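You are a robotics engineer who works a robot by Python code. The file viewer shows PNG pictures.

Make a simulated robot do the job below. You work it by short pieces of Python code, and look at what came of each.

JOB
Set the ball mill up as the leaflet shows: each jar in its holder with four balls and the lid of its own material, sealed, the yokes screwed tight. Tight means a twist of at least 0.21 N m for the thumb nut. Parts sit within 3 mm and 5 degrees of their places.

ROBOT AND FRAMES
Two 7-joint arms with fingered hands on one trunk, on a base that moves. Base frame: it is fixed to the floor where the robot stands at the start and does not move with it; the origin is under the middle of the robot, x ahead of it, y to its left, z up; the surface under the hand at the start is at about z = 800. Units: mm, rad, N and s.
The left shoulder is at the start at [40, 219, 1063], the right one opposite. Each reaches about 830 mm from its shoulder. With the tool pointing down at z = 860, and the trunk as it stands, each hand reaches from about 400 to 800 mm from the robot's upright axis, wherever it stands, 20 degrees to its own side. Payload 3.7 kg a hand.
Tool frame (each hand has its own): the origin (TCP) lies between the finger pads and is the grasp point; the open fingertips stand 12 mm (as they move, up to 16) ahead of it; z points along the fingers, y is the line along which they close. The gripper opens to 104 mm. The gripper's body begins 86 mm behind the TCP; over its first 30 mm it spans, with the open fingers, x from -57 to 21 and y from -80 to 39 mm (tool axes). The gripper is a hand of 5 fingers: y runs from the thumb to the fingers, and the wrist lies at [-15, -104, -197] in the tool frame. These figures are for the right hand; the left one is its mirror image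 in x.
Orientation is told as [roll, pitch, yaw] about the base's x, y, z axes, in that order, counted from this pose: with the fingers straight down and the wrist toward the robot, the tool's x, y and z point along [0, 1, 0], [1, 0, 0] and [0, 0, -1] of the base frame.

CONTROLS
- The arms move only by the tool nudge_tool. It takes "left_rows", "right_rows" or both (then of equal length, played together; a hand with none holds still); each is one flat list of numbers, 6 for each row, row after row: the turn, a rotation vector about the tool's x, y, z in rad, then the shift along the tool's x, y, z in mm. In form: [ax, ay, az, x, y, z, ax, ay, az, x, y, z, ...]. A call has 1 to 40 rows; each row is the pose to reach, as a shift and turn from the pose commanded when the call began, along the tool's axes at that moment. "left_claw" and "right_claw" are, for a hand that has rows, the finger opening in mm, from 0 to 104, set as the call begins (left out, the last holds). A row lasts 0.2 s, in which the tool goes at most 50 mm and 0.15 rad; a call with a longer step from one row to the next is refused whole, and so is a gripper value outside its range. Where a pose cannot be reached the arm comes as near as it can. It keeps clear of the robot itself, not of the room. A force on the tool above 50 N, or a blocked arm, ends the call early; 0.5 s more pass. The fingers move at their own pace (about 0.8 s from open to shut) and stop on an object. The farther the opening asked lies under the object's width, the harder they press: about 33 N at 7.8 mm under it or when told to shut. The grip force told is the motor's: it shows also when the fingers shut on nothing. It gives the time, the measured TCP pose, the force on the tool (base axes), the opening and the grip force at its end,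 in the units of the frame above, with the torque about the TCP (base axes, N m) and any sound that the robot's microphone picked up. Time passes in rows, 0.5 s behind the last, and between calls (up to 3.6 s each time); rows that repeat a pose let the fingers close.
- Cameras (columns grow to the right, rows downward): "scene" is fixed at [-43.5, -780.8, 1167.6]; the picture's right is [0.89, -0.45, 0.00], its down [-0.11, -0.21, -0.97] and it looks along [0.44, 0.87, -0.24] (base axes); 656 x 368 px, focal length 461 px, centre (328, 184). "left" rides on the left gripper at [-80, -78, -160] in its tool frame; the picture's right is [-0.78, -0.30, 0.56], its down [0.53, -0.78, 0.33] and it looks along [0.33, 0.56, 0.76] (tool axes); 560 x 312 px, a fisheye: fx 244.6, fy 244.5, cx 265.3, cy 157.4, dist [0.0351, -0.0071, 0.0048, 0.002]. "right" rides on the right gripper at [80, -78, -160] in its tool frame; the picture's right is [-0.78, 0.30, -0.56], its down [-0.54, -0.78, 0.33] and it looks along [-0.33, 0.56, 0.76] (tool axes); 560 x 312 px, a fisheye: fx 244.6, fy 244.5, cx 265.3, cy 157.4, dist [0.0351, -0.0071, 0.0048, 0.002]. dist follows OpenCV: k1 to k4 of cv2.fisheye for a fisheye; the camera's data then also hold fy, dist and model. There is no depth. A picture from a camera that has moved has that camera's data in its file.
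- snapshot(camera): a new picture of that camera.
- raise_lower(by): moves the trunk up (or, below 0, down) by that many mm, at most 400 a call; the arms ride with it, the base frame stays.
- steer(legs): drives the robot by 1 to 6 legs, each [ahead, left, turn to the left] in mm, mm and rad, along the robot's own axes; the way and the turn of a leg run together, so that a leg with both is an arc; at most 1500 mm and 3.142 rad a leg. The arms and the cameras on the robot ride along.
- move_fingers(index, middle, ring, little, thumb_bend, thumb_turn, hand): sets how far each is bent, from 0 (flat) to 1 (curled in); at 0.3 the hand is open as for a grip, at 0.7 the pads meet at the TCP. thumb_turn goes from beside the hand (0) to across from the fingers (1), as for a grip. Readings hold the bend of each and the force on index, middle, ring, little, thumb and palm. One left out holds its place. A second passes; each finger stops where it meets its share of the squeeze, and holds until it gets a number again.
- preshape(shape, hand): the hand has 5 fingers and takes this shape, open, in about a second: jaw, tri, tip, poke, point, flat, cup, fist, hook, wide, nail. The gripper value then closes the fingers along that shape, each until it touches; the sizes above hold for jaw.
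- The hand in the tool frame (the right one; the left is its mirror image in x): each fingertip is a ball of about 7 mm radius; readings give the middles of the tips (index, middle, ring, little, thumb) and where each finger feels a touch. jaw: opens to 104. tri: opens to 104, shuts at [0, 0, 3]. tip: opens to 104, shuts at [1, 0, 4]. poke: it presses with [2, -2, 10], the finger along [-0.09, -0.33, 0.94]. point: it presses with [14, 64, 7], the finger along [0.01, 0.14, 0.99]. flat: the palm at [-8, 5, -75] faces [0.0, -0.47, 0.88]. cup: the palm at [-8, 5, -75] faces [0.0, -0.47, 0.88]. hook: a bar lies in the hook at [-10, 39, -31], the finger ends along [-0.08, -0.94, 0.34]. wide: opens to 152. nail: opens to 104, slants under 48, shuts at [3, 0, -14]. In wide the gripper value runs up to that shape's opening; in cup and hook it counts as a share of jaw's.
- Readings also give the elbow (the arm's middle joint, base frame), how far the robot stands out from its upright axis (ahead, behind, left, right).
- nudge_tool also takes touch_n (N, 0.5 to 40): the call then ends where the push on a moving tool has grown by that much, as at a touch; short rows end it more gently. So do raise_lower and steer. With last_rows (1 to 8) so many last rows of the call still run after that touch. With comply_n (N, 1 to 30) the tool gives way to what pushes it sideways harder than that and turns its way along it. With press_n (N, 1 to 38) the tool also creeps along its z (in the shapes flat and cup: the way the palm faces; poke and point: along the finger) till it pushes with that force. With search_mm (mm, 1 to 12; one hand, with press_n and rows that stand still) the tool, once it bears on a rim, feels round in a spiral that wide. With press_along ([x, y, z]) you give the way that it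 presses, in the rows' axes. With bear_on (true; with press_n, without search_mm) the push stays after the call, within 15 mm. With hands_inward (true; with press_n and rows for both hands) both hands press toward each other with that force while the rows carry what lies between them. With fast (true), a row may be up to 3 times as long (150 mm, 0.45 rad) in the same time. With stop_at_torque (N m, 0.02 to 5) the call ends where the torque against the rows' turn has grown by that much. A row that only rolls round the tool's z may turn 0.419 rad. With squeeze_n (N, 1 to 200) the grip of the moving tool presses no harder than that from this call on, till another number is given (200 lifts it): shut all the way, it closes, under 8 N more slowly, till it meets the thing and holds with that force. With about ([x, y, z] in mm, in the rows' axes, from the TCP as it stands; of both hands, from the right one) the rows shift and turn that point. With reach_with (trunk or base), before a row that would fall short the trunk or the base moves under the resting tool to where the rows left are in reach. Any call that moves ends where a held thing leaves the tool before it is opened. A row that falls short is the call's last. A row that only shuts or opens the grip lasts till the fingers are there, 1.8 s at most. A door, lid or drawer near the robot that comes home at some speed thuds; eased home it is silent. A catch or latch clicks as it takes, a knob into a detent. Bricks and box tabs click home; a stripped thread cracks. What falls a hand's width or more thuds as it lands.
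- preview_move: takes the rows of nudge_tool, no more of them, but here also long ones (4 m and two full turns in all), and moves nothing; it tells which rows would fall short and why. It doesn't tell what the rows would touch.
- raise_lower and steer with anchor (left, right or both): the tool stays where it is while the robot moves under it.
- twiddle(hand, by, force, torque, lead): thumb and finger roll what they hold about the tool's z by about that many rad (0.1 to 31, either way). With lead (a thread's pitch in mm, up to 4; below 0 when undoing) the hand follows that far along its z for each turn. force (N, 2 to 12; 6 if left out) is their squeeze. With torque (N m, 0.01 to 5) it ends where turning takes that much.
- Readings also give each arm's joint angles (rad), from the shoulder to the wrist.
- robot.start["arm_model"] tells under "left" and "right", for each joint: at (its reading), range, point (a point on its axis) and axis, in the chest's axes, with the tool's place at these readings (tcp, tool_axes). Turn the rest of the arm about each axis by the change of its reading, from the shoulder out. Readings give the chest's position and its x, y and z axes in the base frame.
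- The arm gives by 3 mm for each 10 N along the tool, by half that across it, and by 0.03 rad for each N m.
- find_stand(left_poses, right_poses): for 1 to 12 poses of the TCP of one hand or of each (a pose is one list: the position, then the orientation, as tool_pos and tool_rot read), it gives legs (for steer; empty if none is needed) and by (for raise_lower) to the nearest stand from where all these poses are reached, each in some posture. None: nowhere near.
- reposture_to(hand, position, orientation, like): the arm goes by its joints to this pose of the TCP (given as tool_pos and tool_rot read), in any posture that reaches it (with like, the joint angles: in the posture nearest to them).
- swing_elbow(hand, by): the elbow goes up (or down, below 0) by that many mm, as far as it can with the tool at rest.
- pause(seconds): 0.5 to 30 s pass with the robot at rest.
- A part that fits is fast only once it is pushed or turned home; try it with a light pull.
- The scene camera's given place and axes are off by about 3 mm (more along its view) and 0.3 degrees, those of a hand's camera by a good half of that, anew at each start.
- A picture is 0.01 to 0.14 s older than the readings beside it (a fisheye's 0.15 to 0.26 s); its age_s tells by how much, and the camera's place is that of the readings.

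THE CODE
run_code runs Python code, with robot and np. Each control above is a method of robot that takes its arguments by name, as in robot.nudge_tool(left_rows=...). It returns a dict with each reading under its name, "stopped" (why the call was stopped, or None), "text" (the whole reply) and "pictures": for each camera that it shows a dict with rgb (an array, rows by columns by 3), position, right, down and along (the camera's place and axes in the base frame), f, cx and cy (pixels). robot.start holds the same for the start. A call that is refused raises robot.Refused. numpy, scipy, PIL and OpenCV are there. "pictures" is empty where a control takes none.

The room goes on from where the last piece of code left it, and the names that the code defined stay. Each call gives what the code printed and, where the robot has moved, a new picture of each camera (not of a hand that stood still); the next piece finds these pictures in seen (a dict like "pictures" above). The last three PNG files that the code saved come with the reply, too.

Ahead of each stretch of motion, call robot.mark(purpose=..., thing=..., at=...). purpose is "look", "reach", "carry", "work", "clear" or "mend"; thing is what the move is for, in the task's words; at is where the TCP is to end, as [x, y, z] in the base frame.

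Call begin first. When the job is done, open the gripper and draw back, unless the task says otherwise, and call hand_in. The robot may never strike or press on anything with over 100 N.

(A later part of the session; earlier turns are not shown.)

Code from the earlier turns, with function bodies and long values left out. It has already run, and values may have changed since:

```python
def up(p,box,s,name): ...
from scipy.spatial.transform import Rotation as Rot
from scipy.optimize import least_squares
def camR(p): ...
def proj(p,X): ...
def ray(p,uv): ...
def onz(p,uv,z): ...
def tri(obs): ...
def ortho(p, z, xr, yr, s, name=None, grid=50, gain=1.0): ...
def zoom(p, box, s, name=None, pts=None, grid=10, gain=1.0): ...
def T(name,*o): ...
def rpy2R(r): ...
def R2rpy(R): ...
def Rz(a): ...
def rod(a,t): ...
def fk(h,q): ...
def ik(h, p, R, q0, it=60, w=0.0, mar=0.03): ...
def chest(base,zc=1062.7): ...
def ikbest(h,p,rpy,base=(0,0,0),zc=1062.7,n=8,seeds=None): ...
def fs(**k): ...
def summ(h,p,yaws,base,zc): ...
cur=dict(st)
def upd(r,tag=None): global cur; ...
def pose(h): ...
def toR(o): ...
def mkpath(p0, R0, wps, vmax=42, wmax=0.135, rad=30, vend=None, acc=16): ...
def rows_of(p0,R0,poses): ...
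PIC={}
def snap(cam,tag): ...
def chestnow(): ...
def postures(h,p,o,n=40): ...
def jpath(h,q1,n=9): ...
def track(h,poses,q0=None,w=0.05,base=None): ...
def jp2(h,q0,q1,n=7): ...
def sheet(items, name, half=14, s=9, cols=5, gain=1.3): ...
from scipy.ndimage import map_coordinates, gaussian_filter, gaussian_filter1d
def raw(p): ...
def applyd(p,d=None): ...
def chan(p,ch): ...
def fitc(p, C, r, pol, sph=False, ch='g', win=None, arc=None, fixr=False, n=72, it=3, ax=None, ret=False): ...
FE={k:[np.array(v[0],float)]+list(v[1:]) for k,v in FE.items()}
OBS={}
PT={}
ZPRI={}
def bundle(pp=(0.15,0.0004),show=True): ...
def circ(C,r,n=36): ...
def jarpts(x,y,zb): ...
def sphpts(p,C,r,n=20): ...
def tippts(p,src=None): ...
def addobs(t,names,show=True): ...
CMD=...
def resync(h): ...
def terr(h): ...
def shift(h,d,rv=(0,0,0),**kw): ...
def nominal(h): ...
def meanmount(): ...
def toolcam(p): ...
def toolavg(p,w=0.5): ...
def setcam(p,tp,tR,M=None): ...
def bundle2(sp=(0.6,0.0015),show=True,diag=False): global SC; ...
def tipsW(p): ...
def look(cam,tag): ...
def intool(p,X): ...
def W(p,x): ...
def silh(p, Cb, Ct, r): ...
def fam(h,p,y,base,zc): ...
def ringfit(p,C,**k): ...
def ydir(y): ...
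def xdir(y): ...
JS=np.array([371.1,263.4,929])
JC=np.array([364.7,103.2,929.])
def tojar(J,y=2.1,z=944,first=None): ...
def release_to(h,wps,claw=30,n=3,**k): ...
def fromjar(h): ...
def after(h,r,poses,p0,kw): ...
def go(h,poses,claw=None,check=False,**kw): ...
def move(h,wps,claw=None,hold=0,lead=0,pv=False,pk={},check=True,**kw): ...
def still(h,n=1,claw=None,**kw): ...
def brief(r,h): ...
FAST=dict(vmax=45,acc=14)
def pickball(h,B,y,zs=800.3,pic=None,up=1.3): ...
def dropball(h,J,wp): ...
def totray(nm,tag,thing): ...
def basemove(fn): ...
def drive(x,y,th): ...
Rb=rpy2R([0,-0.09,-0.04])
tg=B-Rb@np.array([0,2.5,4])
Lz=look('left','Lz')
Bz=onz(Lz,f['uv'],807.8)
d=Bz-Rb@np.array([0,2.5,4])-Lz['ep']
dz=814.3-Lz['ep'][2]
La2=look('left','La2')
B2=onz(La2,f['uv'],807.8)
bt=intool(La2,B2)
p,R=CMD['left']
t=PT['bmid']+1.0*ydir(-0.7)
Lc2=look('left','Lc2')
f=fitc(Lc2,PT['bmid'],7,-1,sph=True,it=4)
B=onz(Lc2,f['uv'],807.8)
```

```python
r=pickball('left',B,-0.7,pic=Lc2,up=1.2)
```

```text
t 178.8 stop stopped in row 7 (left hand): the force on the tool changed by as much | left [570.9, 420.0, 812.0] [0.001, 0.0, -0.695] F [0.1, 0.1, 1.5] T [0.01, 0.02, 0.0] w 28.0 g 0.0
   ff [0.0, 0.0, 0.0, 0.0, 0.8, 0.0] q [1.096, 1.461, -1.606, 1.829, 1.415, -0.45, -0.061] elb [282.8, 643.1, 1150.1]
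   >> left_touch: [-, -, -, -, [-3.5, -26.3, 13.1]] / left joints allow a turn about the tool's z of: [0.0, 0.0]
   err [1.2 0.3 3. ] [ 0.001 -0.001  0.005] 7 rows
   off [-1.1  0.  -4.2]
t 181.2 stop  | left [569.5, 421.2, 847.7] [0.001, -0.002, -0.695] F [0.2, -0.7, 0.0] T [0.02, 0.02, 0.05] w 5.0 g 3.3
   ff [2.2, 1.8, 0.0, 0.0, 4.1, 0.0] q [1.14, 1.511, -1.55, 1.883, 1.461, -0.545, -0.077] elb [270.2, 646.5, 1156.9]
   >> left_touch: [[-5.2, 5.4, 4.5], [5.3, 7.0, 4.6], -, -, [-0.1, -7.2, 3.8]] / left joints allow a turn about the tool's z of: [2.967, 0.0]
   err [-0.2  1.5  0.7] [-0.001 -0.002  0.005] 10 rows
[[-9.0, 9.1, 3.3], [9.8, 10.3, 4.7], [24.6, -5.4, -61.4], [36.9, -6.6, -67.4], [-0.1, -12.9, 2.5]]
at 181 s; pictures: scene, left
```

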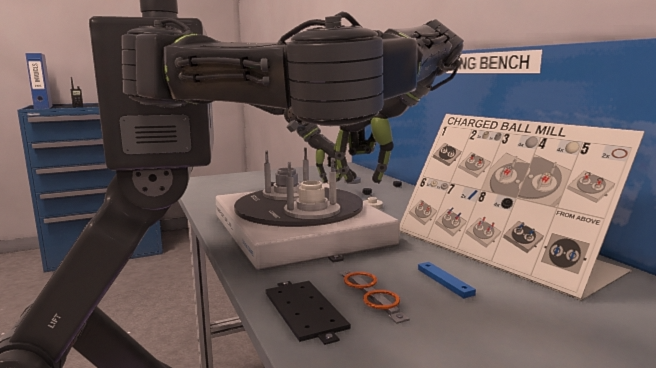

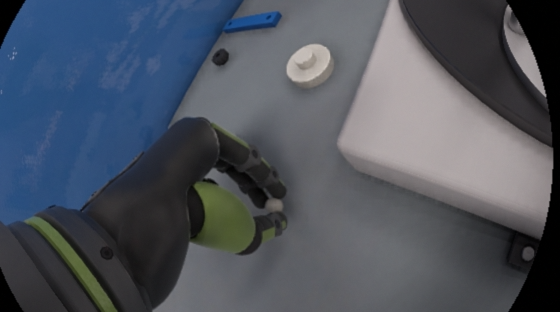

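```python
robot.mark(purpose='carry',thing='ceramic ball',at=[365,103,947])
t=JC+1*ydir(-2.15)-[1.5,2,0]
dropball('left',JC,[((540,340,950),None),((450,190,1020),None),((t[0]+3,t[1]+6,1015),-2.15),((t[0],t[1],980),-2.15),((t[0],t[1],948.5),-2.15)])
p,R=CMD['left']
r=move('left',[((p[0],p[1],1015),R),((480,150,1030),-0.9)],pk=FAST)
Ld2=look('left','Ld2')
sheet([('Ld2',JC-[0,0,20],'',None,30)],'b.png',half=35,s=9,gain=1.3)
r=move('left',[((620,370,1020),-0.9)],pk=FAST)
```

```text
t 185.5 stop  | left [360.1, 101.4, 947.9] [0.001, 0.002, -2.149] F [-0.1, 0.6, -0.2] T [0.0, -0.01, -0.01] w 5.0 g 3.9
   ff [2.3, 1.8, 0.0, 0.0, 3.8, 0.0] q [1.372, 0.707, -1.452, 2.18, 1.733, -1.068, -0.506] elb [449.7, 478.1, 1127.5]
   >> left_touch: [[-5.5, 6.3, 4.9], [4.7, 6.1, 4.8], -, -, [0.2, -6.6, 5.1]] / left joints allow a turn about the tool's z of: [3.142, -0.873]
   err [-2.6  1.  -0.6] [ 0.001 -0.002  0.001] 17 rows
t 186.3 stop  | left [361.2, 101.9, 951.1] [0.0, 0.002, -2.149] F [-0.1, 0.5, -0.3] T [0.01, 0.0, 0.01] w 21.5 g 0.1
   ff [0.0, 0.0, 0.0, 0.1, 0.0, 0.0] q [1.374, 0.703, -1.449, 2.173, 1.738, -1.072, -0.508] elb [448.5, 472.9, 1126.0]
   >> left joints allow a turn about the tool's z of: [3.142, -0.873]
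   err [-1.5  1.5  1.1] [ 0.002 -0.001  0.001] 2 rows
t 189.8 stop  | left [482.2, 152.5, 1031.9] [-0.001, 0.004, -0.899] F [0.1, -0.4, 0.2] T [-0.01, 0.02, 0.0] w 26.3 g 0.1
   ff [0.0, 0.0, 0.1, 0.0, 0.0, 0.0] q [1.613, 0.923, -1.407, 2.272, 1.288, -1.218, 0.761] elb [417.1, 536.2, 1187.1]
   >> left joints allow a turn about the tool's z of: [3.665, -2.793]
   err [2.2 2.5 1.9] [0.003 0.003 0.001] 14 rows
t 192.7 stop  | left [620.1, 370.3, 1021.0] [0.001, 0.002, -0.901] F [0.7, 0.0, 0.1] T [-0.02, 0.01, -0.05] w 26.3 g 0.1
   ff [0.0, 0.0, 0.0, 0.0, 0.1, 0.0] q [1.538, 1.333, -1.384, 1.74, 1.752, -1.098, -0.271] elb [324.1, 622.0, 1176.4]
   >> left joints allow a turn about the tool's z of: [2.618, -3.316]
   err [0.1 0.3 1. ] [ 0.002  0.    -0.001] 9 rows
at 193 s; pictures: scene, left, b.png
```

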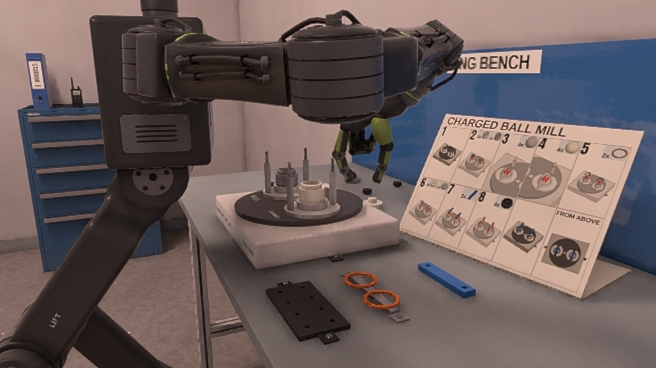

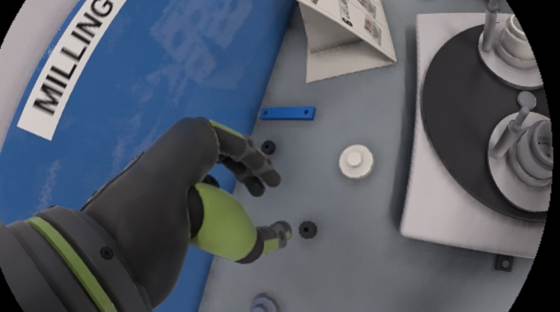

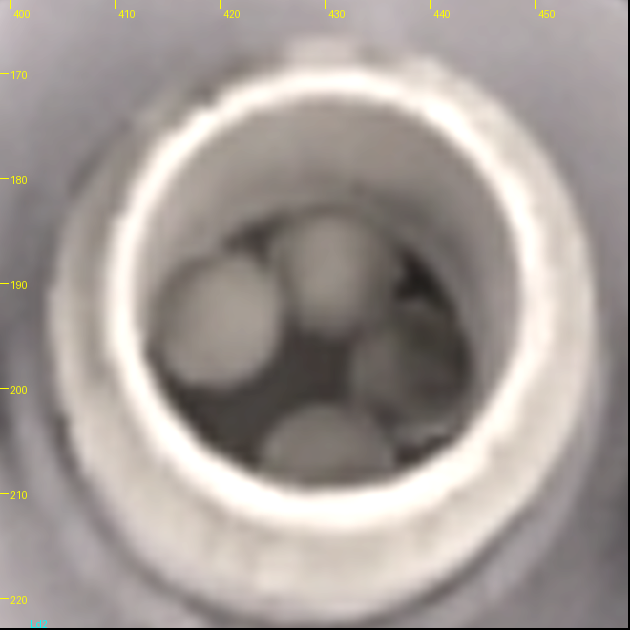

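```python
FE['mC']=[JC+[0,0,1],19.2,1,0]; FE['mS']=[JS+[0,0,1],19.2,1,0]
it=addobs('Ld2',['pC','pS','mC'])+addobs('Lb2',['pS','pC','mS'])+addobs('Rx0',['pC','mC'])+addobs('Ry0',['pC','mC'])+addobs('Rn',['mC','mS'])+addobs('Rs',['pS','pC'])
f=fitc(Ld2,JC+[0,0,1],22.5,-1); print('neck outer',f['C'],f['r'])
sheet(it,'b.png',half=12,s=9,cols=7)
robot.mark(purpose='reach',thing='seal ring',at=[345,-138,814])
t=PT['ring1']
r=move('right',[((t[0],t[1],900),2.5),((t[0],t[1],843),2.5)],claw=70,hold=1)
Ra3=look('right','Ra3'); C,a,b=ringfit(Ra3,PT['ring1']); print(C,a['r'],b['r'],a['n'],Ra3['ep'])
sheet([('Ra3',C,'',np.vstack([a['E'][::2],b['E'][::2]]),50)],'a.png',half=35,s=9)
```

```text
Ld2 pC [364.5 104.4 875.7] 61.5 0.07 0.92
Ld2 pS [370.7 265.  875.1] 61.7 0.06 0.38
Ld2 mC [364.1 104.7 930. ] 19.4 0.08 1.0
Lb2 pS [372.3 263.8 875.1] 61.4 0.09 0.92
Lb2 pC [366.1 104.  875.7] 61.2 0.23 0.82
Lb2 mS [372.1 263.8 930. ] 16.6 0.22 0.69
Rx0 pC [364.7 103.2 875.7] 61.8 0.13 0.68
Rx0 mC [364.5 104.  930. ] 19.4 0.1 0.44
Ry0 pC [364.1 103.4 875.7] 61.6 0.14 0.71
Ry0 mC [364.  104.1 930. ] 19.3 0.09 0.51
Rn mC [364.2 103.9 930. ] 18.7 0.17 1.0
Rn mS [370.6 264.2 930. ] 18.7 0.18 0.78
Rs pS [370.3 263.6 875.1] 61.6 0.09 0.62
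Rs pC [363.8 103.4 875.7] 61.1 0.05 0.46
neck outer [363.90741777 105.21662642 930.        ] 22.407187561135412
t 194.4 stop  | right [340.9, -141.0, 847.5] [-0.001, 0.0, 2.498] F [-0.3, 0.1, -1.3] T [0.0, -0.03, -0.01] w 71.4 g 0.0
   ff [0.0, 0.0, 0.0, 0.1, 0.0, 0.0] q [1.232, 0.881, -1.534, 1.763, 1.93, -1.59, -1.901] elb [192.0, -351.4, 1102.3]
   >> right joints allow a turn about the tool's z of: [4.189, -1.745]
   err [-3.7 -3.   4.5] [ 0.001 -0.001 -0.002] 8 rows
[ 344.77218384 -140.37570926  810.45609278] 28.63576830279415 22.61068664869039 0.9166666666666666 [ 340.16079011 -140.63276317  846.88443958]
at 194 s; pictures: scene, right, b.png, a.png
```

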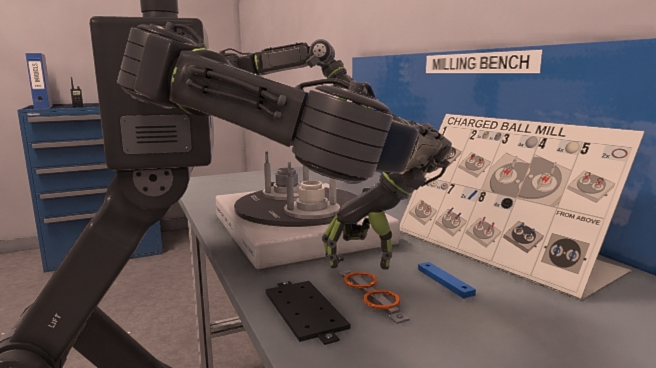

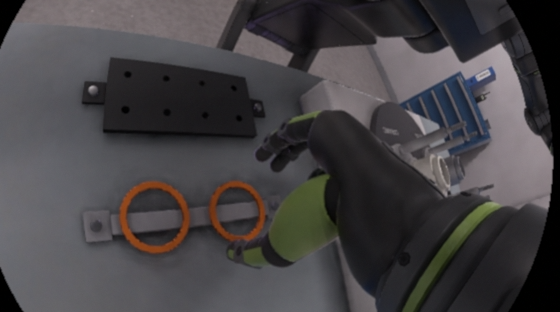

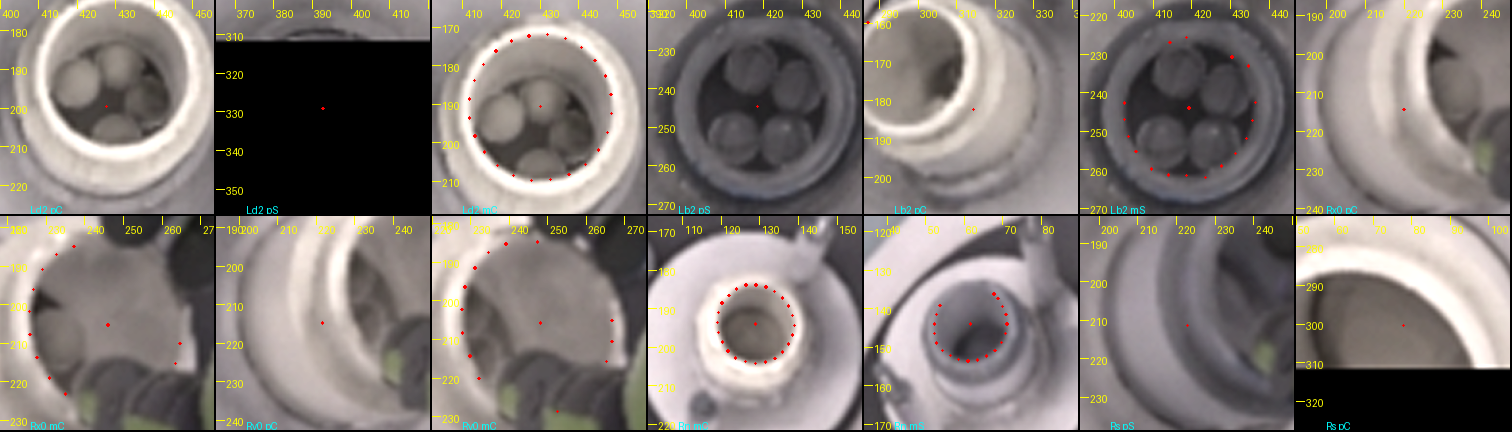

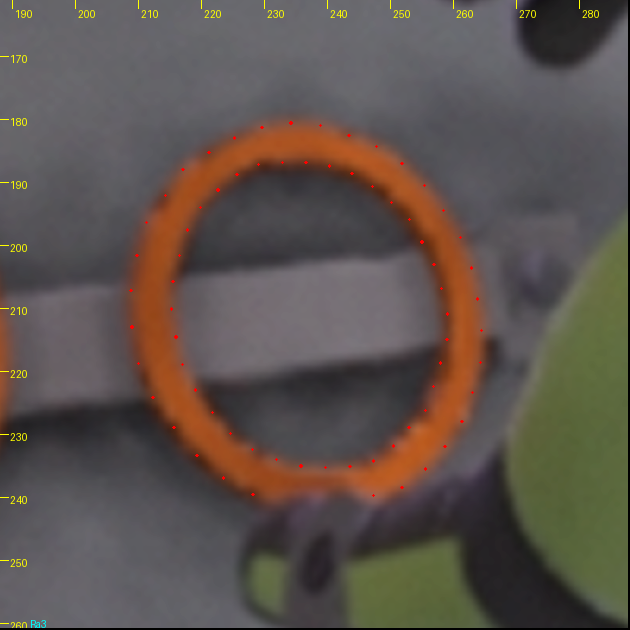

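```python
for k in [('Lb2','mS'),('Ld2','pS'),('Rn','mS'),('Rs','pC')]: OBS.pop(k,None)
it=[]
for t in('Rp','Ry','Ra3'): it+=addobs(t,['th1','th2','th3','th4'])
OBS[('Ra3','ring1')]=proj(Ra3,C); C2,a,b=ringfit(Ra3,PT['ring2']); OBS[('Ra3','ring2')]=proj(Ra3,C2)
ZPRI.update({k:(807.7,1.0) for k in('th1','th2','th3','th4')})
bundle2(sp=(0.9,0.0012),show=['ring1','ring2','mC','pC','pS','th1','th4'])
print(Ra3['ep'],Ra3['tp'],toolcam(Ra3)[0],R2rpy(Ra3['eR']))
def refine(p,obs,sp=(1.0,0.0012),show=True):
    # obs: list of (X, uv, sigma)
    a,A=toolavg(p); X=np.array([o[0] for o in obs]);U=np.array([o[1] for o in obs]);S=np.array([o[2] for o in obs])[:,None]
    def f(x):
        setcam(p,a+x[:3]*sp[0],Rot.from_rotvec(x[3:]*sp[1]).as_matrix()@A); return np.r_[x,((proj(p,X)-U)/S).ravel()]
    s=least_squares(f,np.zeros(6),loss='soft_l1',f_scale=2); f(s.x)
    if show: print('refined',p['ep'].round(1),'d',(s.x[:3]*sp[0]).round(1),(s.x[3:]*sp[1]).round(4),'res',(proj(p,X)-U).round(1).tolist())
    return p
```

```text
Rp th1 [ 205.6 -110.3  807. ] 3.6 0.06 0.89
Rp th2 [ 245.6 -112.2  807. ] 4.0 0.07 0.72
Rp th3 [ 200.5 -230.3  807. ] 3.8 0.12 1.0
Rp th4 [ 240.5 -231.9  807. ] 4.0 0.13 1.0
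Ry th1 [ 206.1 -110.6  807. ] 3.1 0.22 1.0
Ry th2 [ 245.4 -112.2  807. ] 3.3 0.17 0.92
Ry th3 [ 201.  -230.3  807. ] 3.7 0.09 1.0
Ry th4 [ 241.  -231.8  807. ] 3.4 0.05 1.0
Ra3 th1 [ 207.  -107.8  807. ] 2.6 0.17 0.47
Ra3 th2 [ 246.2 -110.4  807. ] 3.7 0.13 0.49
Ra3 th3 [ 203.9 -230.8  807. ] 3.4 0.07 1.0
Ra3 th4 [ 243.  -232.5  807. ] 3.6 0.06 1.0
left [-1.08  1.07  1.3 ] [ 0.0038 -0.0023  0.0001] +- [0.4468 0.4381 0.5836 0.0012 0.0011 0.0009]
right [-2.32 -1.01 -2.43] [0.0009 0.0001 0.0018] +- [0.5891 0.5475 0.7105 0.0013 0.0013 0.0011]
scene [1.7  0.97 3.23] [-0.0016 -0.0017  0.0068] +- [1.3666 1.2475 1.7105 0.0012 0.0013 0.0022]
mC [364.2 103.9 930.7] +- [0.3 0.4 0.9] {'Ld2': [-0.0, -0.0], 'Rx0': [-0.0, 0.0], 'Ry0': [0.0, -0.0], 'Rn': [-0.0, 0.0]}
pC [364.5 103.4 875.6] +- [0.3 0.3 0.8] {'L0': [-0.1, -0.0], 'R0': [0.0, -0.0], 'Ll': [-0.0, 0.0], 'Rn': [-0.0, -0.1], 'Ld2': [0.1, -0.0], 'Lb2': [0.0, -0.1], 'Rx0': [0.0, -0.0], 'Ry0': [-0.0, 0.1]}
pS [371.  263.5 875.5] +- [0.3 0.3 0.7] {'L0': [-0.0, 0.0], 'Li': [-0.1, 0.0], 'Rn': [0.0, -0.0], 'Lm': [0.1, 0.1], 'Ln': [0.1, 0.1], 'Ly': [-0.0, -0.1], 'Lb2': [0.0, 0.0], 'Rs': [0.0, 0.0]}
ring1 [ 344.4 -138.2  810.5] +- [0.4 0.4 0.6] {'S0': [-0.0, -0.1], 'R0': [-0.0, 0.1], 'L0': [0.0, -0.0], 'Rp': [-0.2, 0.5], 'Ry': [-0.2, 0.0], 'Ra3': [0.6, 0.2]}
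ring2 [ 338.2 -214.7  810.6] +- [0.4 0.5 0.7] {'S0': [-0.2, -0.4], 'R0': [-0.1, 0.0], 'Rp': [-0.1, 0.1], 'Ry': [-0.1, -0.1], 'Ra3': [0.1, 0.1]}
th1 [ 206.  -109.8  807.6] +- [0.6 0.7 0.7] {'Rp': [0.1, -0.3], 'Ry': [0.3, -0.2], 'Ra3': [-2.3, -0.0]}
th4 [ 240.6 -231.6  806. ] +- [0.5 0.5 0.8] {'Rp': [0.2, 0.1], 'Ry': [-0.0, 0.1], 'Ra3': [0.1, -0.2]}
[ 339.68297354 -140.30750069  848.28276035] [ 340.9 -141.   847.5] [ 339.42158022 -140.26552634  846.26887917] [0.00069748 0.00070216 2.4988106 ]
at 194 s; pictures: none, as the robot has not moved
```

```python
for k in [k for k in OBS if k[1].startswith('th')]: OBS.pop(k)
bundle2(sp=(0.9,0.0012),show=['ring1','ring2']); print(Ra3['ep'])
p,R=CMD['right']; d=PT['ring1']+1.0*ydir(2.5)-Ra3['ep']; d[2]=0; dz=812.3-Ra3['ep'][2]; print(d,dz)
r=move('right',[(p+d+[0,0,dz*0.45],None),(p+d+[0,0,dz-4.5],None)],touch_n=2.0,pk=dict(vmax=5,acc=5),check=False)
Rb3=look('right','Rb3'); Sb3=look('scene','Sb3')
C,a,b=ringfit(Rb3,W(Rb3,(0,-1,1.8))); print(intool(Rb3,C),a['r'],b['r'],a['n'],Rb3['ep'])
sheet([('Rb3',C,'',np.vstack([a['E'][::2],b['E'][::2]]),55),('Sb3',PT['ring1'],'',None,35)],'a.png',half=35,s=9)
```

```text
left [-1.03  0.92  1.61] [ 0.0032 -0.0025  0.0001] +- [0.4472 0.4373 0.595  0.0012 0.0011 0.0009]
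right [-1.74 -1.55 -2.07] [-0.0003 -0.0017  0.0017] +- [0.5972 0.5676 0.7341 0.0014 0.0014 0.0011]
scene [1.73 1.53 2.34] [-0.0013 -0.0018  0.0062] +- [1.3623 1.2674 1.7228 0.0013 0.0013 0.0022]
ring1 [ 344.6 -138.2  809.9] +- [0.4 0.4 0.6] {'S0': [0.0, -0.1], 'R0': [-0.0, 0.1], 'L0': [-0.1, -0.0], 'Rp': [0.0, 0.3], 'Ry': [-0.0, 0.1], 'Ra3': [0.2, -0.0]}
ring2 [ 338.4 -214.8  809.8] +- [0.4 0.5 0.7] {'S0': [-0.2, -0.2], 'R0': [-0.1, -0.1], 'Rp': [0.1, -0.0], 'Ry': [0.1, -0.0], 'Ra3': [-0.1, -0.0]}
[ 340.08897691 -140.18781555  848.80323266]
[3.69510811 2.55024931 0.        ] -36.503232662841356
t 196.8 stop stopped in row 9 (right hand): the force on the tool changed by as muc | right [346.1, -137.0, 812.3] [-0.003, 0.0, 2.498] F [-0.1, 0.2, -0.9] T [0.0, 0.0, 0.0] w 72.1 g 0.0
   ff [0.1, 0.1, 0.0, 0.0, 0.1, 0.0] q [1.171, 0.838, -1.548, 1.689, 1.88, -1.548, -1.948] elb [199.1, -341.1, 1085.1]
   >> right joints allow a turn about the tool's z of: [3.491, -1.745]
   err [-2.2 -1.6 10.3] [ 0.002 -0.002 -0.002] 9 rows
[1.67775804 0.54764438 1.79678672] 29.397940465005604 22.818433350120852 0.8055555555555556 [ 345.5884108  -136.99640509  812.77237737]
at 197 s; pictures: scene, right, a.png
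```

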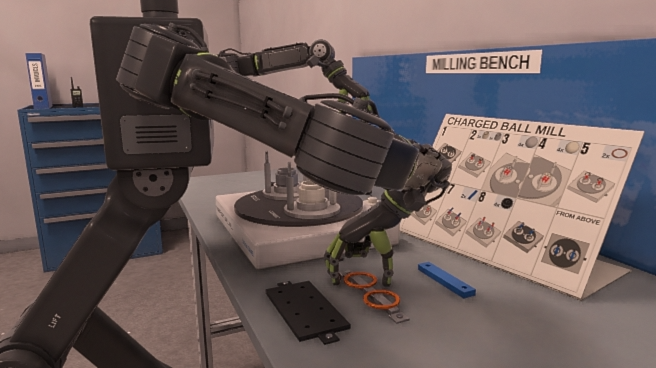

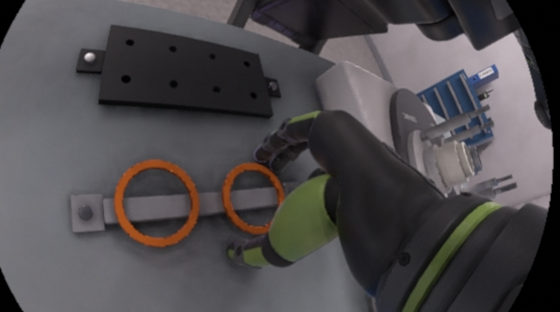

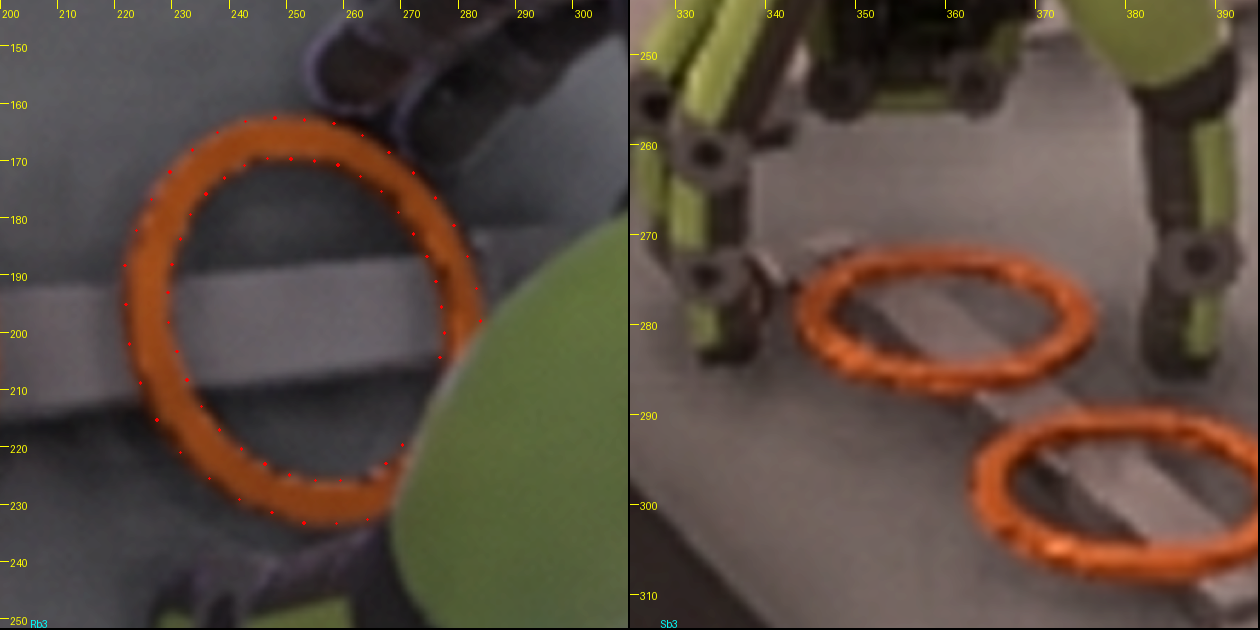

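```python
p,R=CMD['right']; q=p+1.5*xdir(2.5)+0.8*ydir(2.5)+[0,0,2.3]
r=go('right',[(q,R)]*5,claw=40,squeeze_n=4); print(r['right_fingertips'])
if r['right_gripper_force']>2.5 and r['right_width']>44:
    robot.mark(purpose='carry',thing='seal ring',at=[371,263.5,929])
    r=go('right',[(q+[0,0,z],R) for z in (3,12,25,35)]); print(r['right_fingertips'])
Rc3=look('right','Rc3'); Sc3=look('scene','Sc3')
C,a,b=ringfit(Rc3,W(Rc3,(0,-1,4))); print(intool(Rc3,C),a['r'],b['r'],a['n'],Rc3['ep'])
sheet([('Rc3',C,'',np.vstack([a['E'][::2],b['E'][::2]]),55),('Sc3',C,'',circ(C,26),35)],'a.png',half=35,s=9)
```

```text
t 198.2 stop  | right [346.4, -138.7, 814.8] [-0.003, 0.002, 2.498] F [-0.8, -0.2, 0.0] T [0.01, 0.0, 0.01] w 51.7 g 4.0
   ff [1.9, 1.9, 0.0, 0.0, 3.8, 0.0] q [1.173, 0.845, -1.546, 1.696, 1.881, -1.552, -1.946] elb [196.3, -342.3, 1084.5]
   >> right_mean force: [0.17, -0.22, -0.02] / right_touch: [[7.1, 27.7, 4.7], [-7.2, 26.5, 4.7], -, -, [0.1, -29.8, 2.7]] / right joints allow a turn about the tool's z of: [3.491, -1.745]
   err [-0.3 -2.5  0.2] [ 0.001 -0.003 -0.002] 5 rows
[[9.0, 32.0, 4.5], [-9.2, 31.6, 3.5], [-25.9, -6.8, -61.2], [-36.5, -7.0, -67.3], [0.6, -35.8, 2.3]]
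t 200.0 stop  | right [346.2, -136.4, 848.4] [-0.003, 0.002, 2.499] F [-0.7, -0.2, -0.7] T [0.01, -0.01, 0.03] w 51.7 g 3.7
   ff [1.8, 2.0, 0.0, 0.0, 3.7, 0.0] q [1.22, 0.866, -1.508, 1.752, 1.923, -1.604, -1.89] elb [195.0, -345.3, 1101.2]
   >> right_touch: [[7.6, 27.0, 2.6], [-6.7, 26.0, 4.2], -, -, [-0.8, -29.3, 3.3]] / right joints allow a turn about the tool's z of: [4.189, -1.745]
   err [-0.5 -0.2 -1.2] [ 0.001 -0.003 -0.001] 4 rows
[[9.0, 32.0, 4.5], [-9.3, 31.0, 4.4], [-25.4, -6.0, -62.3], [-37.0, -5.9, -67.2], [0.6, -35.8, 2.3]]
[0.49976433 0.17821615 3.99678597] 28.50467871171351 21.627774016691813 0.625 [ 344.8975083  -136.77076732  848.39996222]
at 200 s; pictures: scene, right, a.png
```

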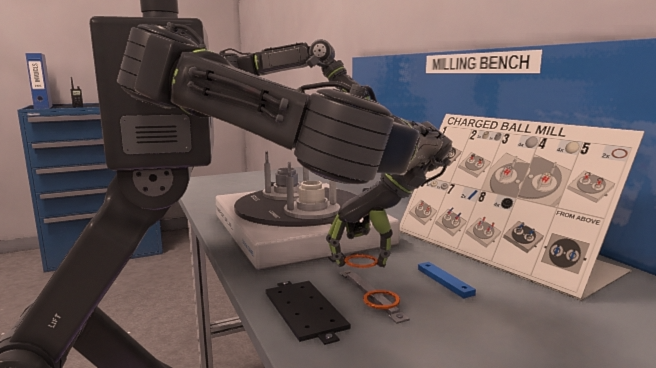

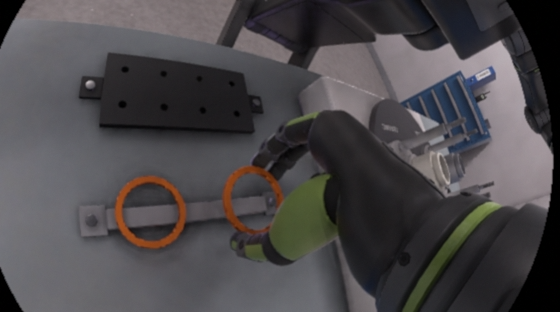

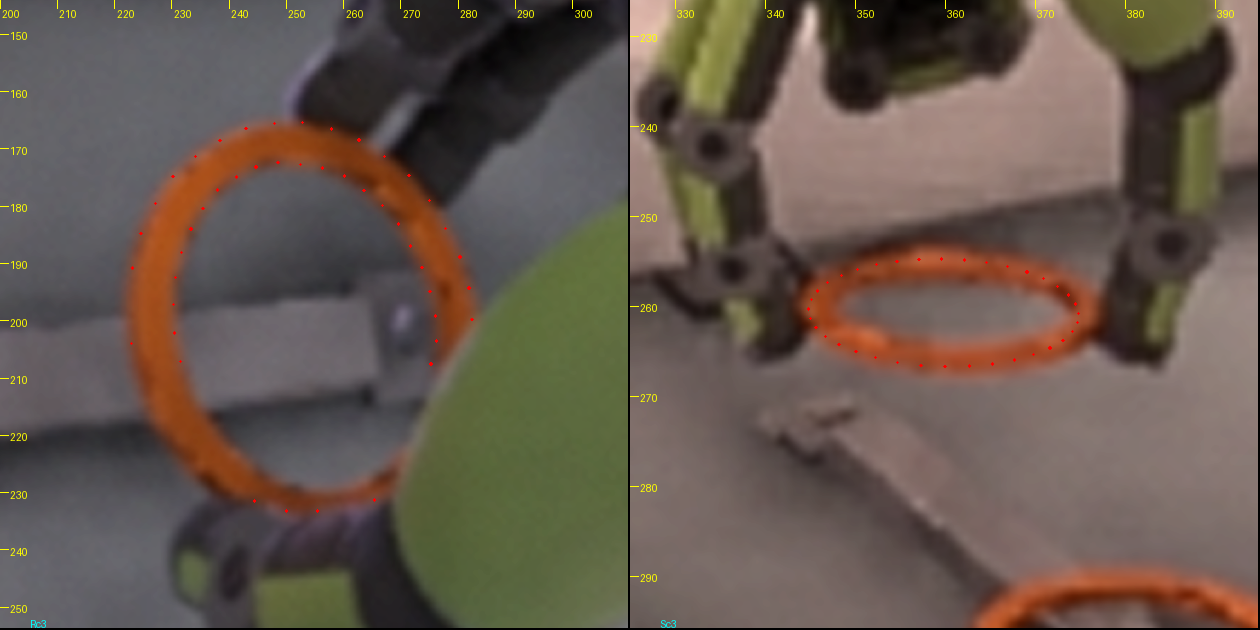

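```python
JS=np.array([371.0,263.6,930.7]); JC=np.array([364.3,103.8,930.7])
def tojar2(J,y,z):
    t=J
    if J[1]>200: return [((352,-30,1020),None),((t[0]-3,t[1]-20,1020),y),((t[0],t[1],990),y),((t[0],t[1],z),y)]
    return [((350,-40,1000),None),((t[0]-2,t[1]-15,1018),y),((t[0],t[1],990),y),((t[0],t[1],z),y)]
r=move('right',tojar2(JS,2.1,945),hold=1,pk=dict(vmax=42,acc=12,vend=8))
Rd3=look('right','Rd3'); Sd3=look('scene','Sd3'); Ld3=look('left','Ld3')
def ringcheck(p,S,J,nm):
    f=fitc(p,PT[nm],61.5,-1); refine(p,[(PT[nm],f['uv'],0.15)])
    C,a,b=ringfit(p,W(p,(0.3,-0.3,3.7))); print('ring',C.round(1),intool(p,C).round(1),round(a['r'],1),round(b['r'],1),'jar-ring',(J-C).round(1))
    sheet([(k,C,'',np.vstack([circ(C,26),circ(J,19.2),circ(J-[0,0,8],28)]),hf) for k,hf in ((p['tag'],55),(S['tag'],25))],'a.png',half=38,s=9); return C
for k,p in PIC.items(): p['tag']=k
C=ringcheck(Rd3,Sd3,JS,'pS')
```

```text
t 204.5 stop  | right [370.1, 265.9, 943.1] [-0.002, -0.002, 2.101] F [-0.8, 0.5, -0.3] T [-0.02, -0.01, 0.0] w 51.3 g 4.0
   ff [1.8, 1.9, 0.0, 0.0, 3.6, 0.0] q [1.501, -0.082, -1.606, 1.574, 1.955, -1.059, -0.822] elb [365.0, -106.4, 1149.2]
   >> right_touch: [[6.6, 27.1, 3.0], [-6.9, 26.4, 4.2], -, -, [0.3, -29.7, 3.6]] / right joints allow a turn about the tool's z of: [2.269, -0.873]
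   err [-0.9  2.3 -1.9] [ 0.003 -0.001  0.001] 18 rows
refined [368.7 264.5 943. ] d [-0.2 -1.  -0.5] [-0.0001  0.     -0.    ] res [[-0.0, 0.0]]
ring [368.5 264.4 939.3] [ 0.3 -0.   3.7] 28.0 21.9 jar-ring [ 2.5 -0.8 -8.6]
at 205 s; pictures: scene, right, a.png
```

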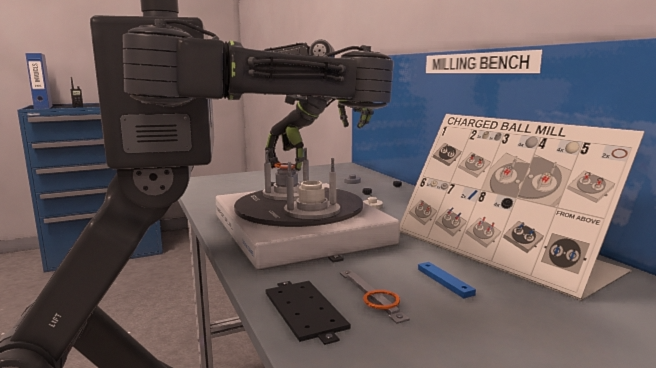

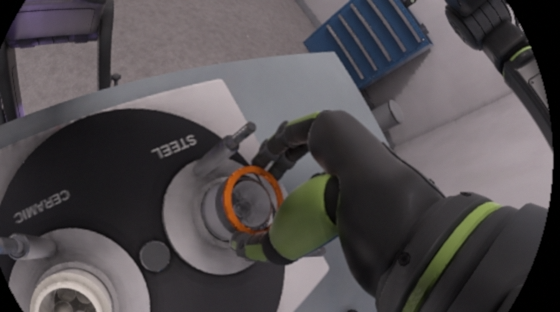

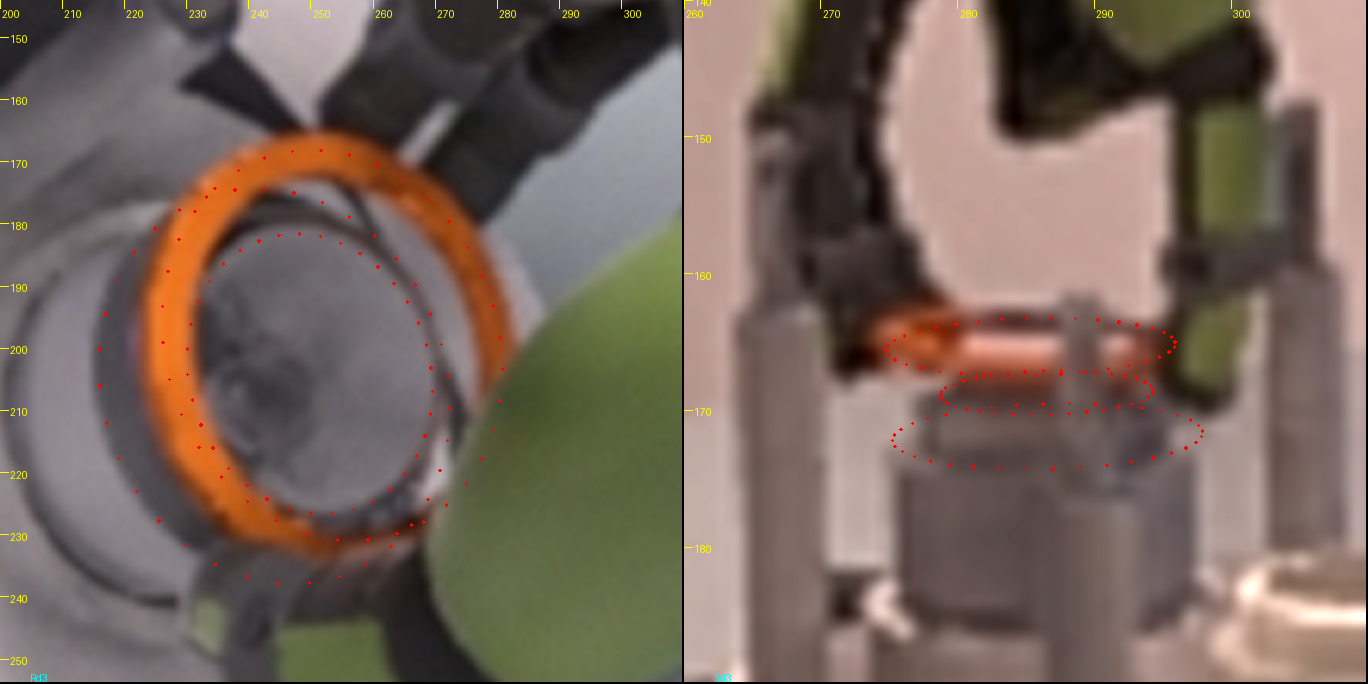

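```python
def look(cam,tag):
    p=snap(cam,tag); raw(p); p['tag']=tag
    if cam=='scene': applyd(p)
    else: setcam(p,*toolavg(p))
    return p
p,R=CMD['right']; d=JS-C; d[2]=0
r=move('right',[(p+d+[0,0,-2],None),(p+d+[0,0,-18],None)],touch_n=2.5,pk=dict(vmax=2.5,acc=3,rad=1),check=False)
Rd3=look('right','Rd3'); Sd3=look('scene','Sd3'); C=ringcheck(Rd3,Sd3,JS,'pS')
```

```text
t 206.4 stop stopped in row 7 (right hand): the force on the tool changed by as muc | right [371.3, 263.3, 935.0] [-0.002, -0.003, 2.103] F [-1.1, 2.1, 1.1] T [0.07, -0.01, 0.02] w 40.3 g 4.0
   ff [1.4, 3.6, 0.0, 0.0, 1.9, 0.0] q [1.478, -0.075, -1.613, 1.567, 1.943, -1.056, -0.84] elb [366.9, -109.7, 1145.0]
   >> right_touch: [[6.9, 22.8, 4.0], [-8.3, 23.7, 8.9], -, -, [1.4, -21.8, 2.8]] / right joints allow a turn about the tool's z of: [2.269, -0.873]
   err [-2.2  0.5  8. ] [ 0.004 -0.     0.003] 8 rows
refined [370.6 262.2 933.8] d [ 0.1 -1.2 -0.5] [-0.0001 -0.     -0.    ] res [[-0.0, 0.0]]
ring [370.4 262.9 930.1] [-0.2  0.6  3.7] 27.7 20.2 jar-ring [0.6 0.7 0.6]
at 206 s; pictures: scene, right, a.png
```

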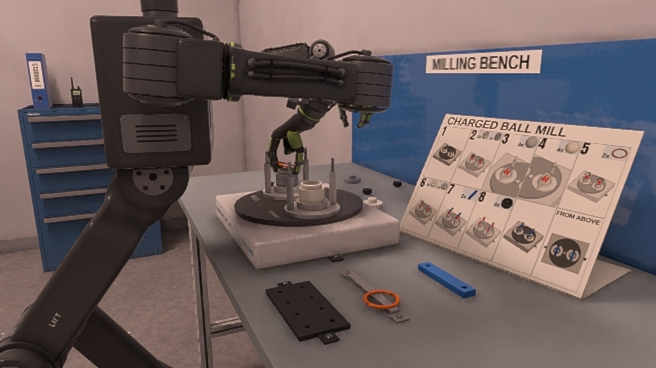

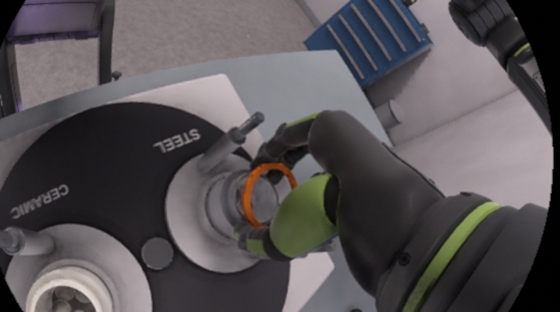

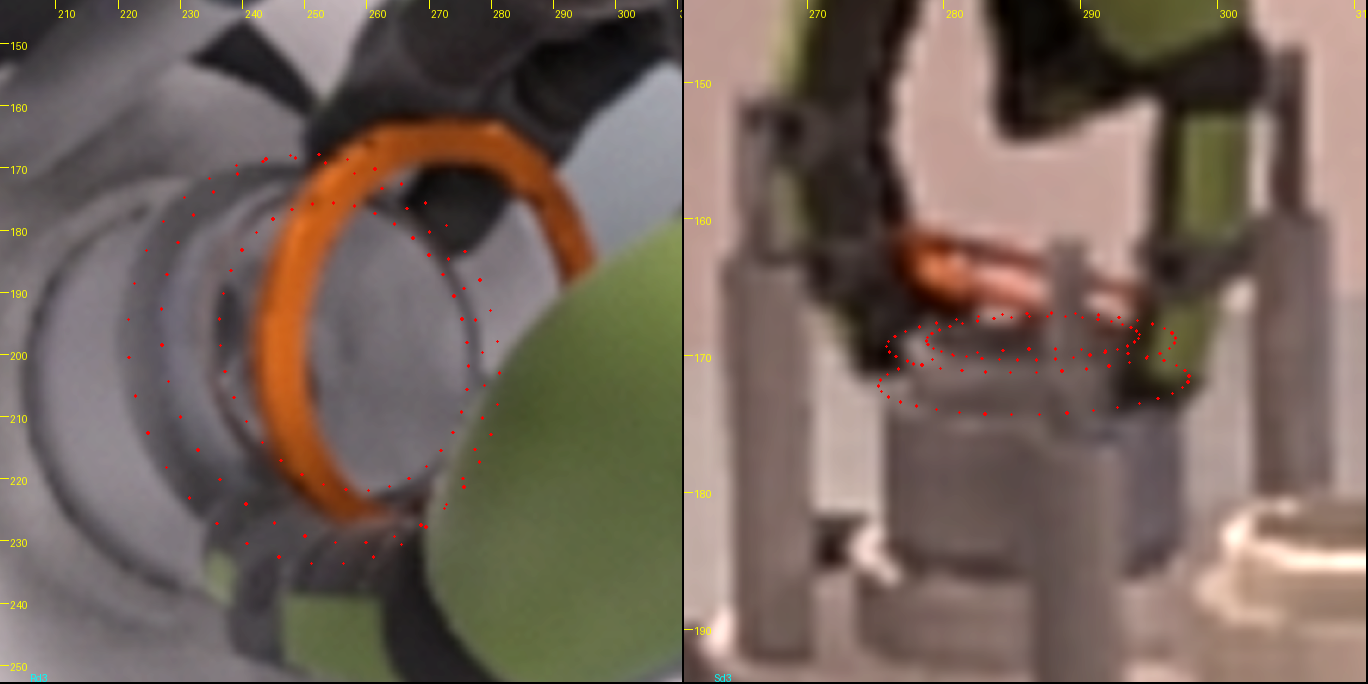

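```python
def ringpose(pics,C0,rm=25.7,fitr=False):
    obs=[]
    for p in pics:
        a=p['rgb'].astype(float); m=(a[...,0]-a[...,2]>55)&(a[...,0]>1.45*a[...,1])
        uv=proj(p,C0); vv,uu=np.nonzero(m); rad=p['f']*48/np.linalg.norm(C0-p['position'])
        k=np.hypot(uu-uv[0],vv-uv[1])<rad; P=np.c_[uu[k],vv[k]]
        if len(P): obs.append((p,np.array([ray(p,q) for q in P[::max(1,len(P)//300)]])))
    an=np.linspace(0,2*np.pi,240,endpoint=False)
    def pts(x): return x[:3]+Rot.from_rotvec([x[3],x[4],0]).apply(np.c_[np.cos(an),np.sin(an),0*an]*(x[5] if fitr else rm))
    def f(x):
        X=pts(x); out=[]
        for p,D in obs:
            V=X-p['position']; d=np.sqrt(np.maximum((V**2).sum(1)[None]-(D@V.T)**2,0)).min(1); out.append(d/np.sqrt(len(D)))
        return np.concatenate(out)
    s=least_squares(f,np.r_[C0,0,0,rm] if fitr else np.r_[C0,0,0],x_scale=[1,1,1,.03,.03,1][:6 if fitr else 5]); return s.x,pts(s.x)
x,X=ringpose([Rd3,Sd3],np.array([372,266,940.])); print(x.round(2),intool(Rd3,x[:3]).round(1))
x0,X0=ringpose([PIC['Rc3'],PIC['Sc3']],W(PIC['Rc3'],(0,0,4)),fitr=True); print(x0.round(2),intool(PIC['Rc3'],x0[:3]).round(1))
Ld3=look('left','Ld3')
sheet([(k,x[:3],'',X[::6],hf) for k,hf in (('Rd3',55),('Sd3',25),('Ld3',30))],'a.png',half=27,s=9)
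print(cur['right_fingertips'])
```

```text
[375.54 271.69 937.71   0.05   0.32] [-9.1  5.7 -3.9]
[ 345.76 -137.55  844.77   -0.04    0.04   26.24] [ 0.1 -1.2  3.6]
[[8.9, 27.1, 3.8], [-9.4, 27.2, 3.1], [-25.3, -4.8, -62.4], [-37.0, -5.9, -67.2], [0.7, -28.1, 3.2]]
at 206 s; pictures: a.png
```

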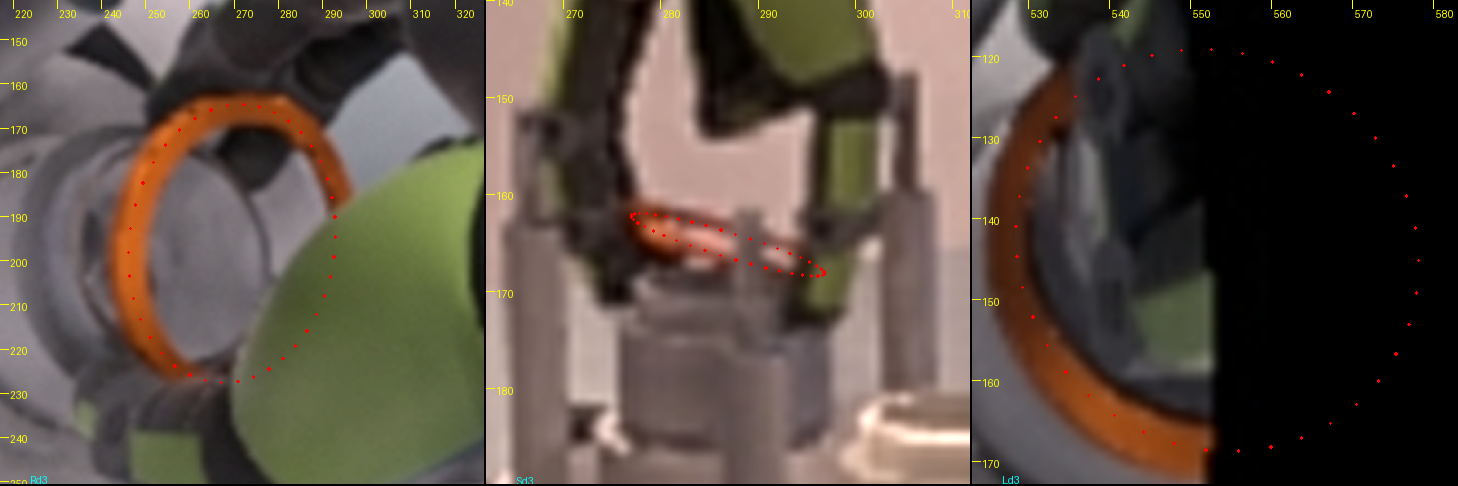

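```python
def ringpts(x,rm=26.2,n=360):
    an=np.linspace(0,2*np.pi,n,endpoint=False); return x[:3]+Rot.from_rotvec([x[3],x[4],0]).apply(np.c_[np.cos(an),np.sin(an),0*an]*rm)
def ringpose2(obs,x0,rm=26.2):
    D=[(p,np.array([ray(p,q) for q in uv]),w) for p,uv,w in obs]
    def f(x):
        X=ringpts(x,rm,1440); out=[]
        for p,d,w in D:
            V=X-p['position']; out.append(w*np.sqrt(np.maximum((V**2).sum(1)[None]-(d@V.T)**2,0).min(1)+0.01))
        return np.concatenate(out)
    s=least_squares(f,x0,x_scale=[1,1,1,.03,.03],diff_step=None); return s.x,s.fun
def ridge(p,x,rm=26.2,n=48,w=7):
    # centre line of the orange tube across the projected circle
    X=ringpts(x,rm,n); uv=proj(p,X); t=np.roll(uv,-1,0)-np.roll(uv,1,0); nr=np.c_[t[:,1],-t[:,0]]; nr/=np.linalg.norm(nr,axis=1)[:,None]
    a=p['rgb'].astype(float); img=(a[...,0]-a[...,2])/(a[...,0]+a[...,2]+20); out=[]
    for q,m,Xi in zip(uv,nr,X):
        px=p['f']/np.linalg.norm(Xi-p['position']); s=np.linspace(-w,w,57)*px; I=map_coordinates(img,[q[1]+s*m[1],q[0]+s*m[0]],order=1)
        k=I>0.3
        if k.sum() and not k[0] and not k[-1]:
            wd=k.sum()*(s[1]-s[0])/px
            if 4.6<wd<8: out.append(q+m*s[k].mean())
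    return np.array(out)
u1=ridge(Rd3,x); 
fl=fitc(Ld3,PT['pS'],61.5,-1,arc=(-1.2,1.6)); print(fl['C'],fl['n']); refine(Ld3,[(PT['pS'],fl['uv'],0.4)])
u3=np.array([(532,127),(528.5,136),(527.8,143),(529.5,153),(533,160),(538,164.5),(545,167.8),(550,168.8)])
u2=np.array([(277.6,162.3),(280,161.8),(284,162.4),(292,164.3),(294,165.2),(280,164.4),(284,165.8),(292,166.8)])
x,res=ringpose2([(Rd3,u1,1),(Sd3,u2,0.6),(Ld3,u3,0.6)],x); print(len(u1),x.round(2),intool(Rd3,x[:3]).round(1),res.round(1))
X=ringpts(x,n=60); XT=np.array([intool(Rd3,q) for q in X]); print(XT[::5].round(0).tolist())
sheet([(k,x[:3],'',X,hf) for k,hf in (('Rd3',50),('Sd3',18),('Ld3',36))],'a.png',half=27,s=9)
```

```text
[369.87700884 263.17377797 875.25451345] 1.0
refined [ 621.8  371.8 1020.6] d [ 0.7  0.1 -0.3] [ 0.0001 -0.0002  0.0001] res [[-0.1, 0.0]]
27 [376.93 271.94 937.86   0.07   0.26] [-10.4   5.2  -4.1] [0.1 0.3 0.1 0.2 0.4 0.4 0.1 0.3 0.6 0.1 0.8 0.4 0.3 0.5 0.1 0.2 0.1 0.1 0.1 0.2 0.1 0.1 0.1 0.4 0.5 0.4 0.2 0.2 0.4 0.3 0.5 0.2 0.1 0.2 1.4 0.2 0.2 0.1 0.5 1.  0.9 0.5 0.2]
[[-32.0, -8.0, 3.0], [-36.0, 5.0, 1.0], [-33.0, 18.0, -2.0], [-24.0, 28.0, -6.0], [-11.0, 31.0, -9.0], [2.0, 27.0, -11.0], [12.0, 18.0, -11.0], [15.0, 5.0, -9.0], [12.0, -8.0, -6.0], [3.0, -17.0, -2.0], [-10.0, -21.0, 1.0], [-23.0, -17.0, 3.0]]
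at 206 s; pictures: a.png
```

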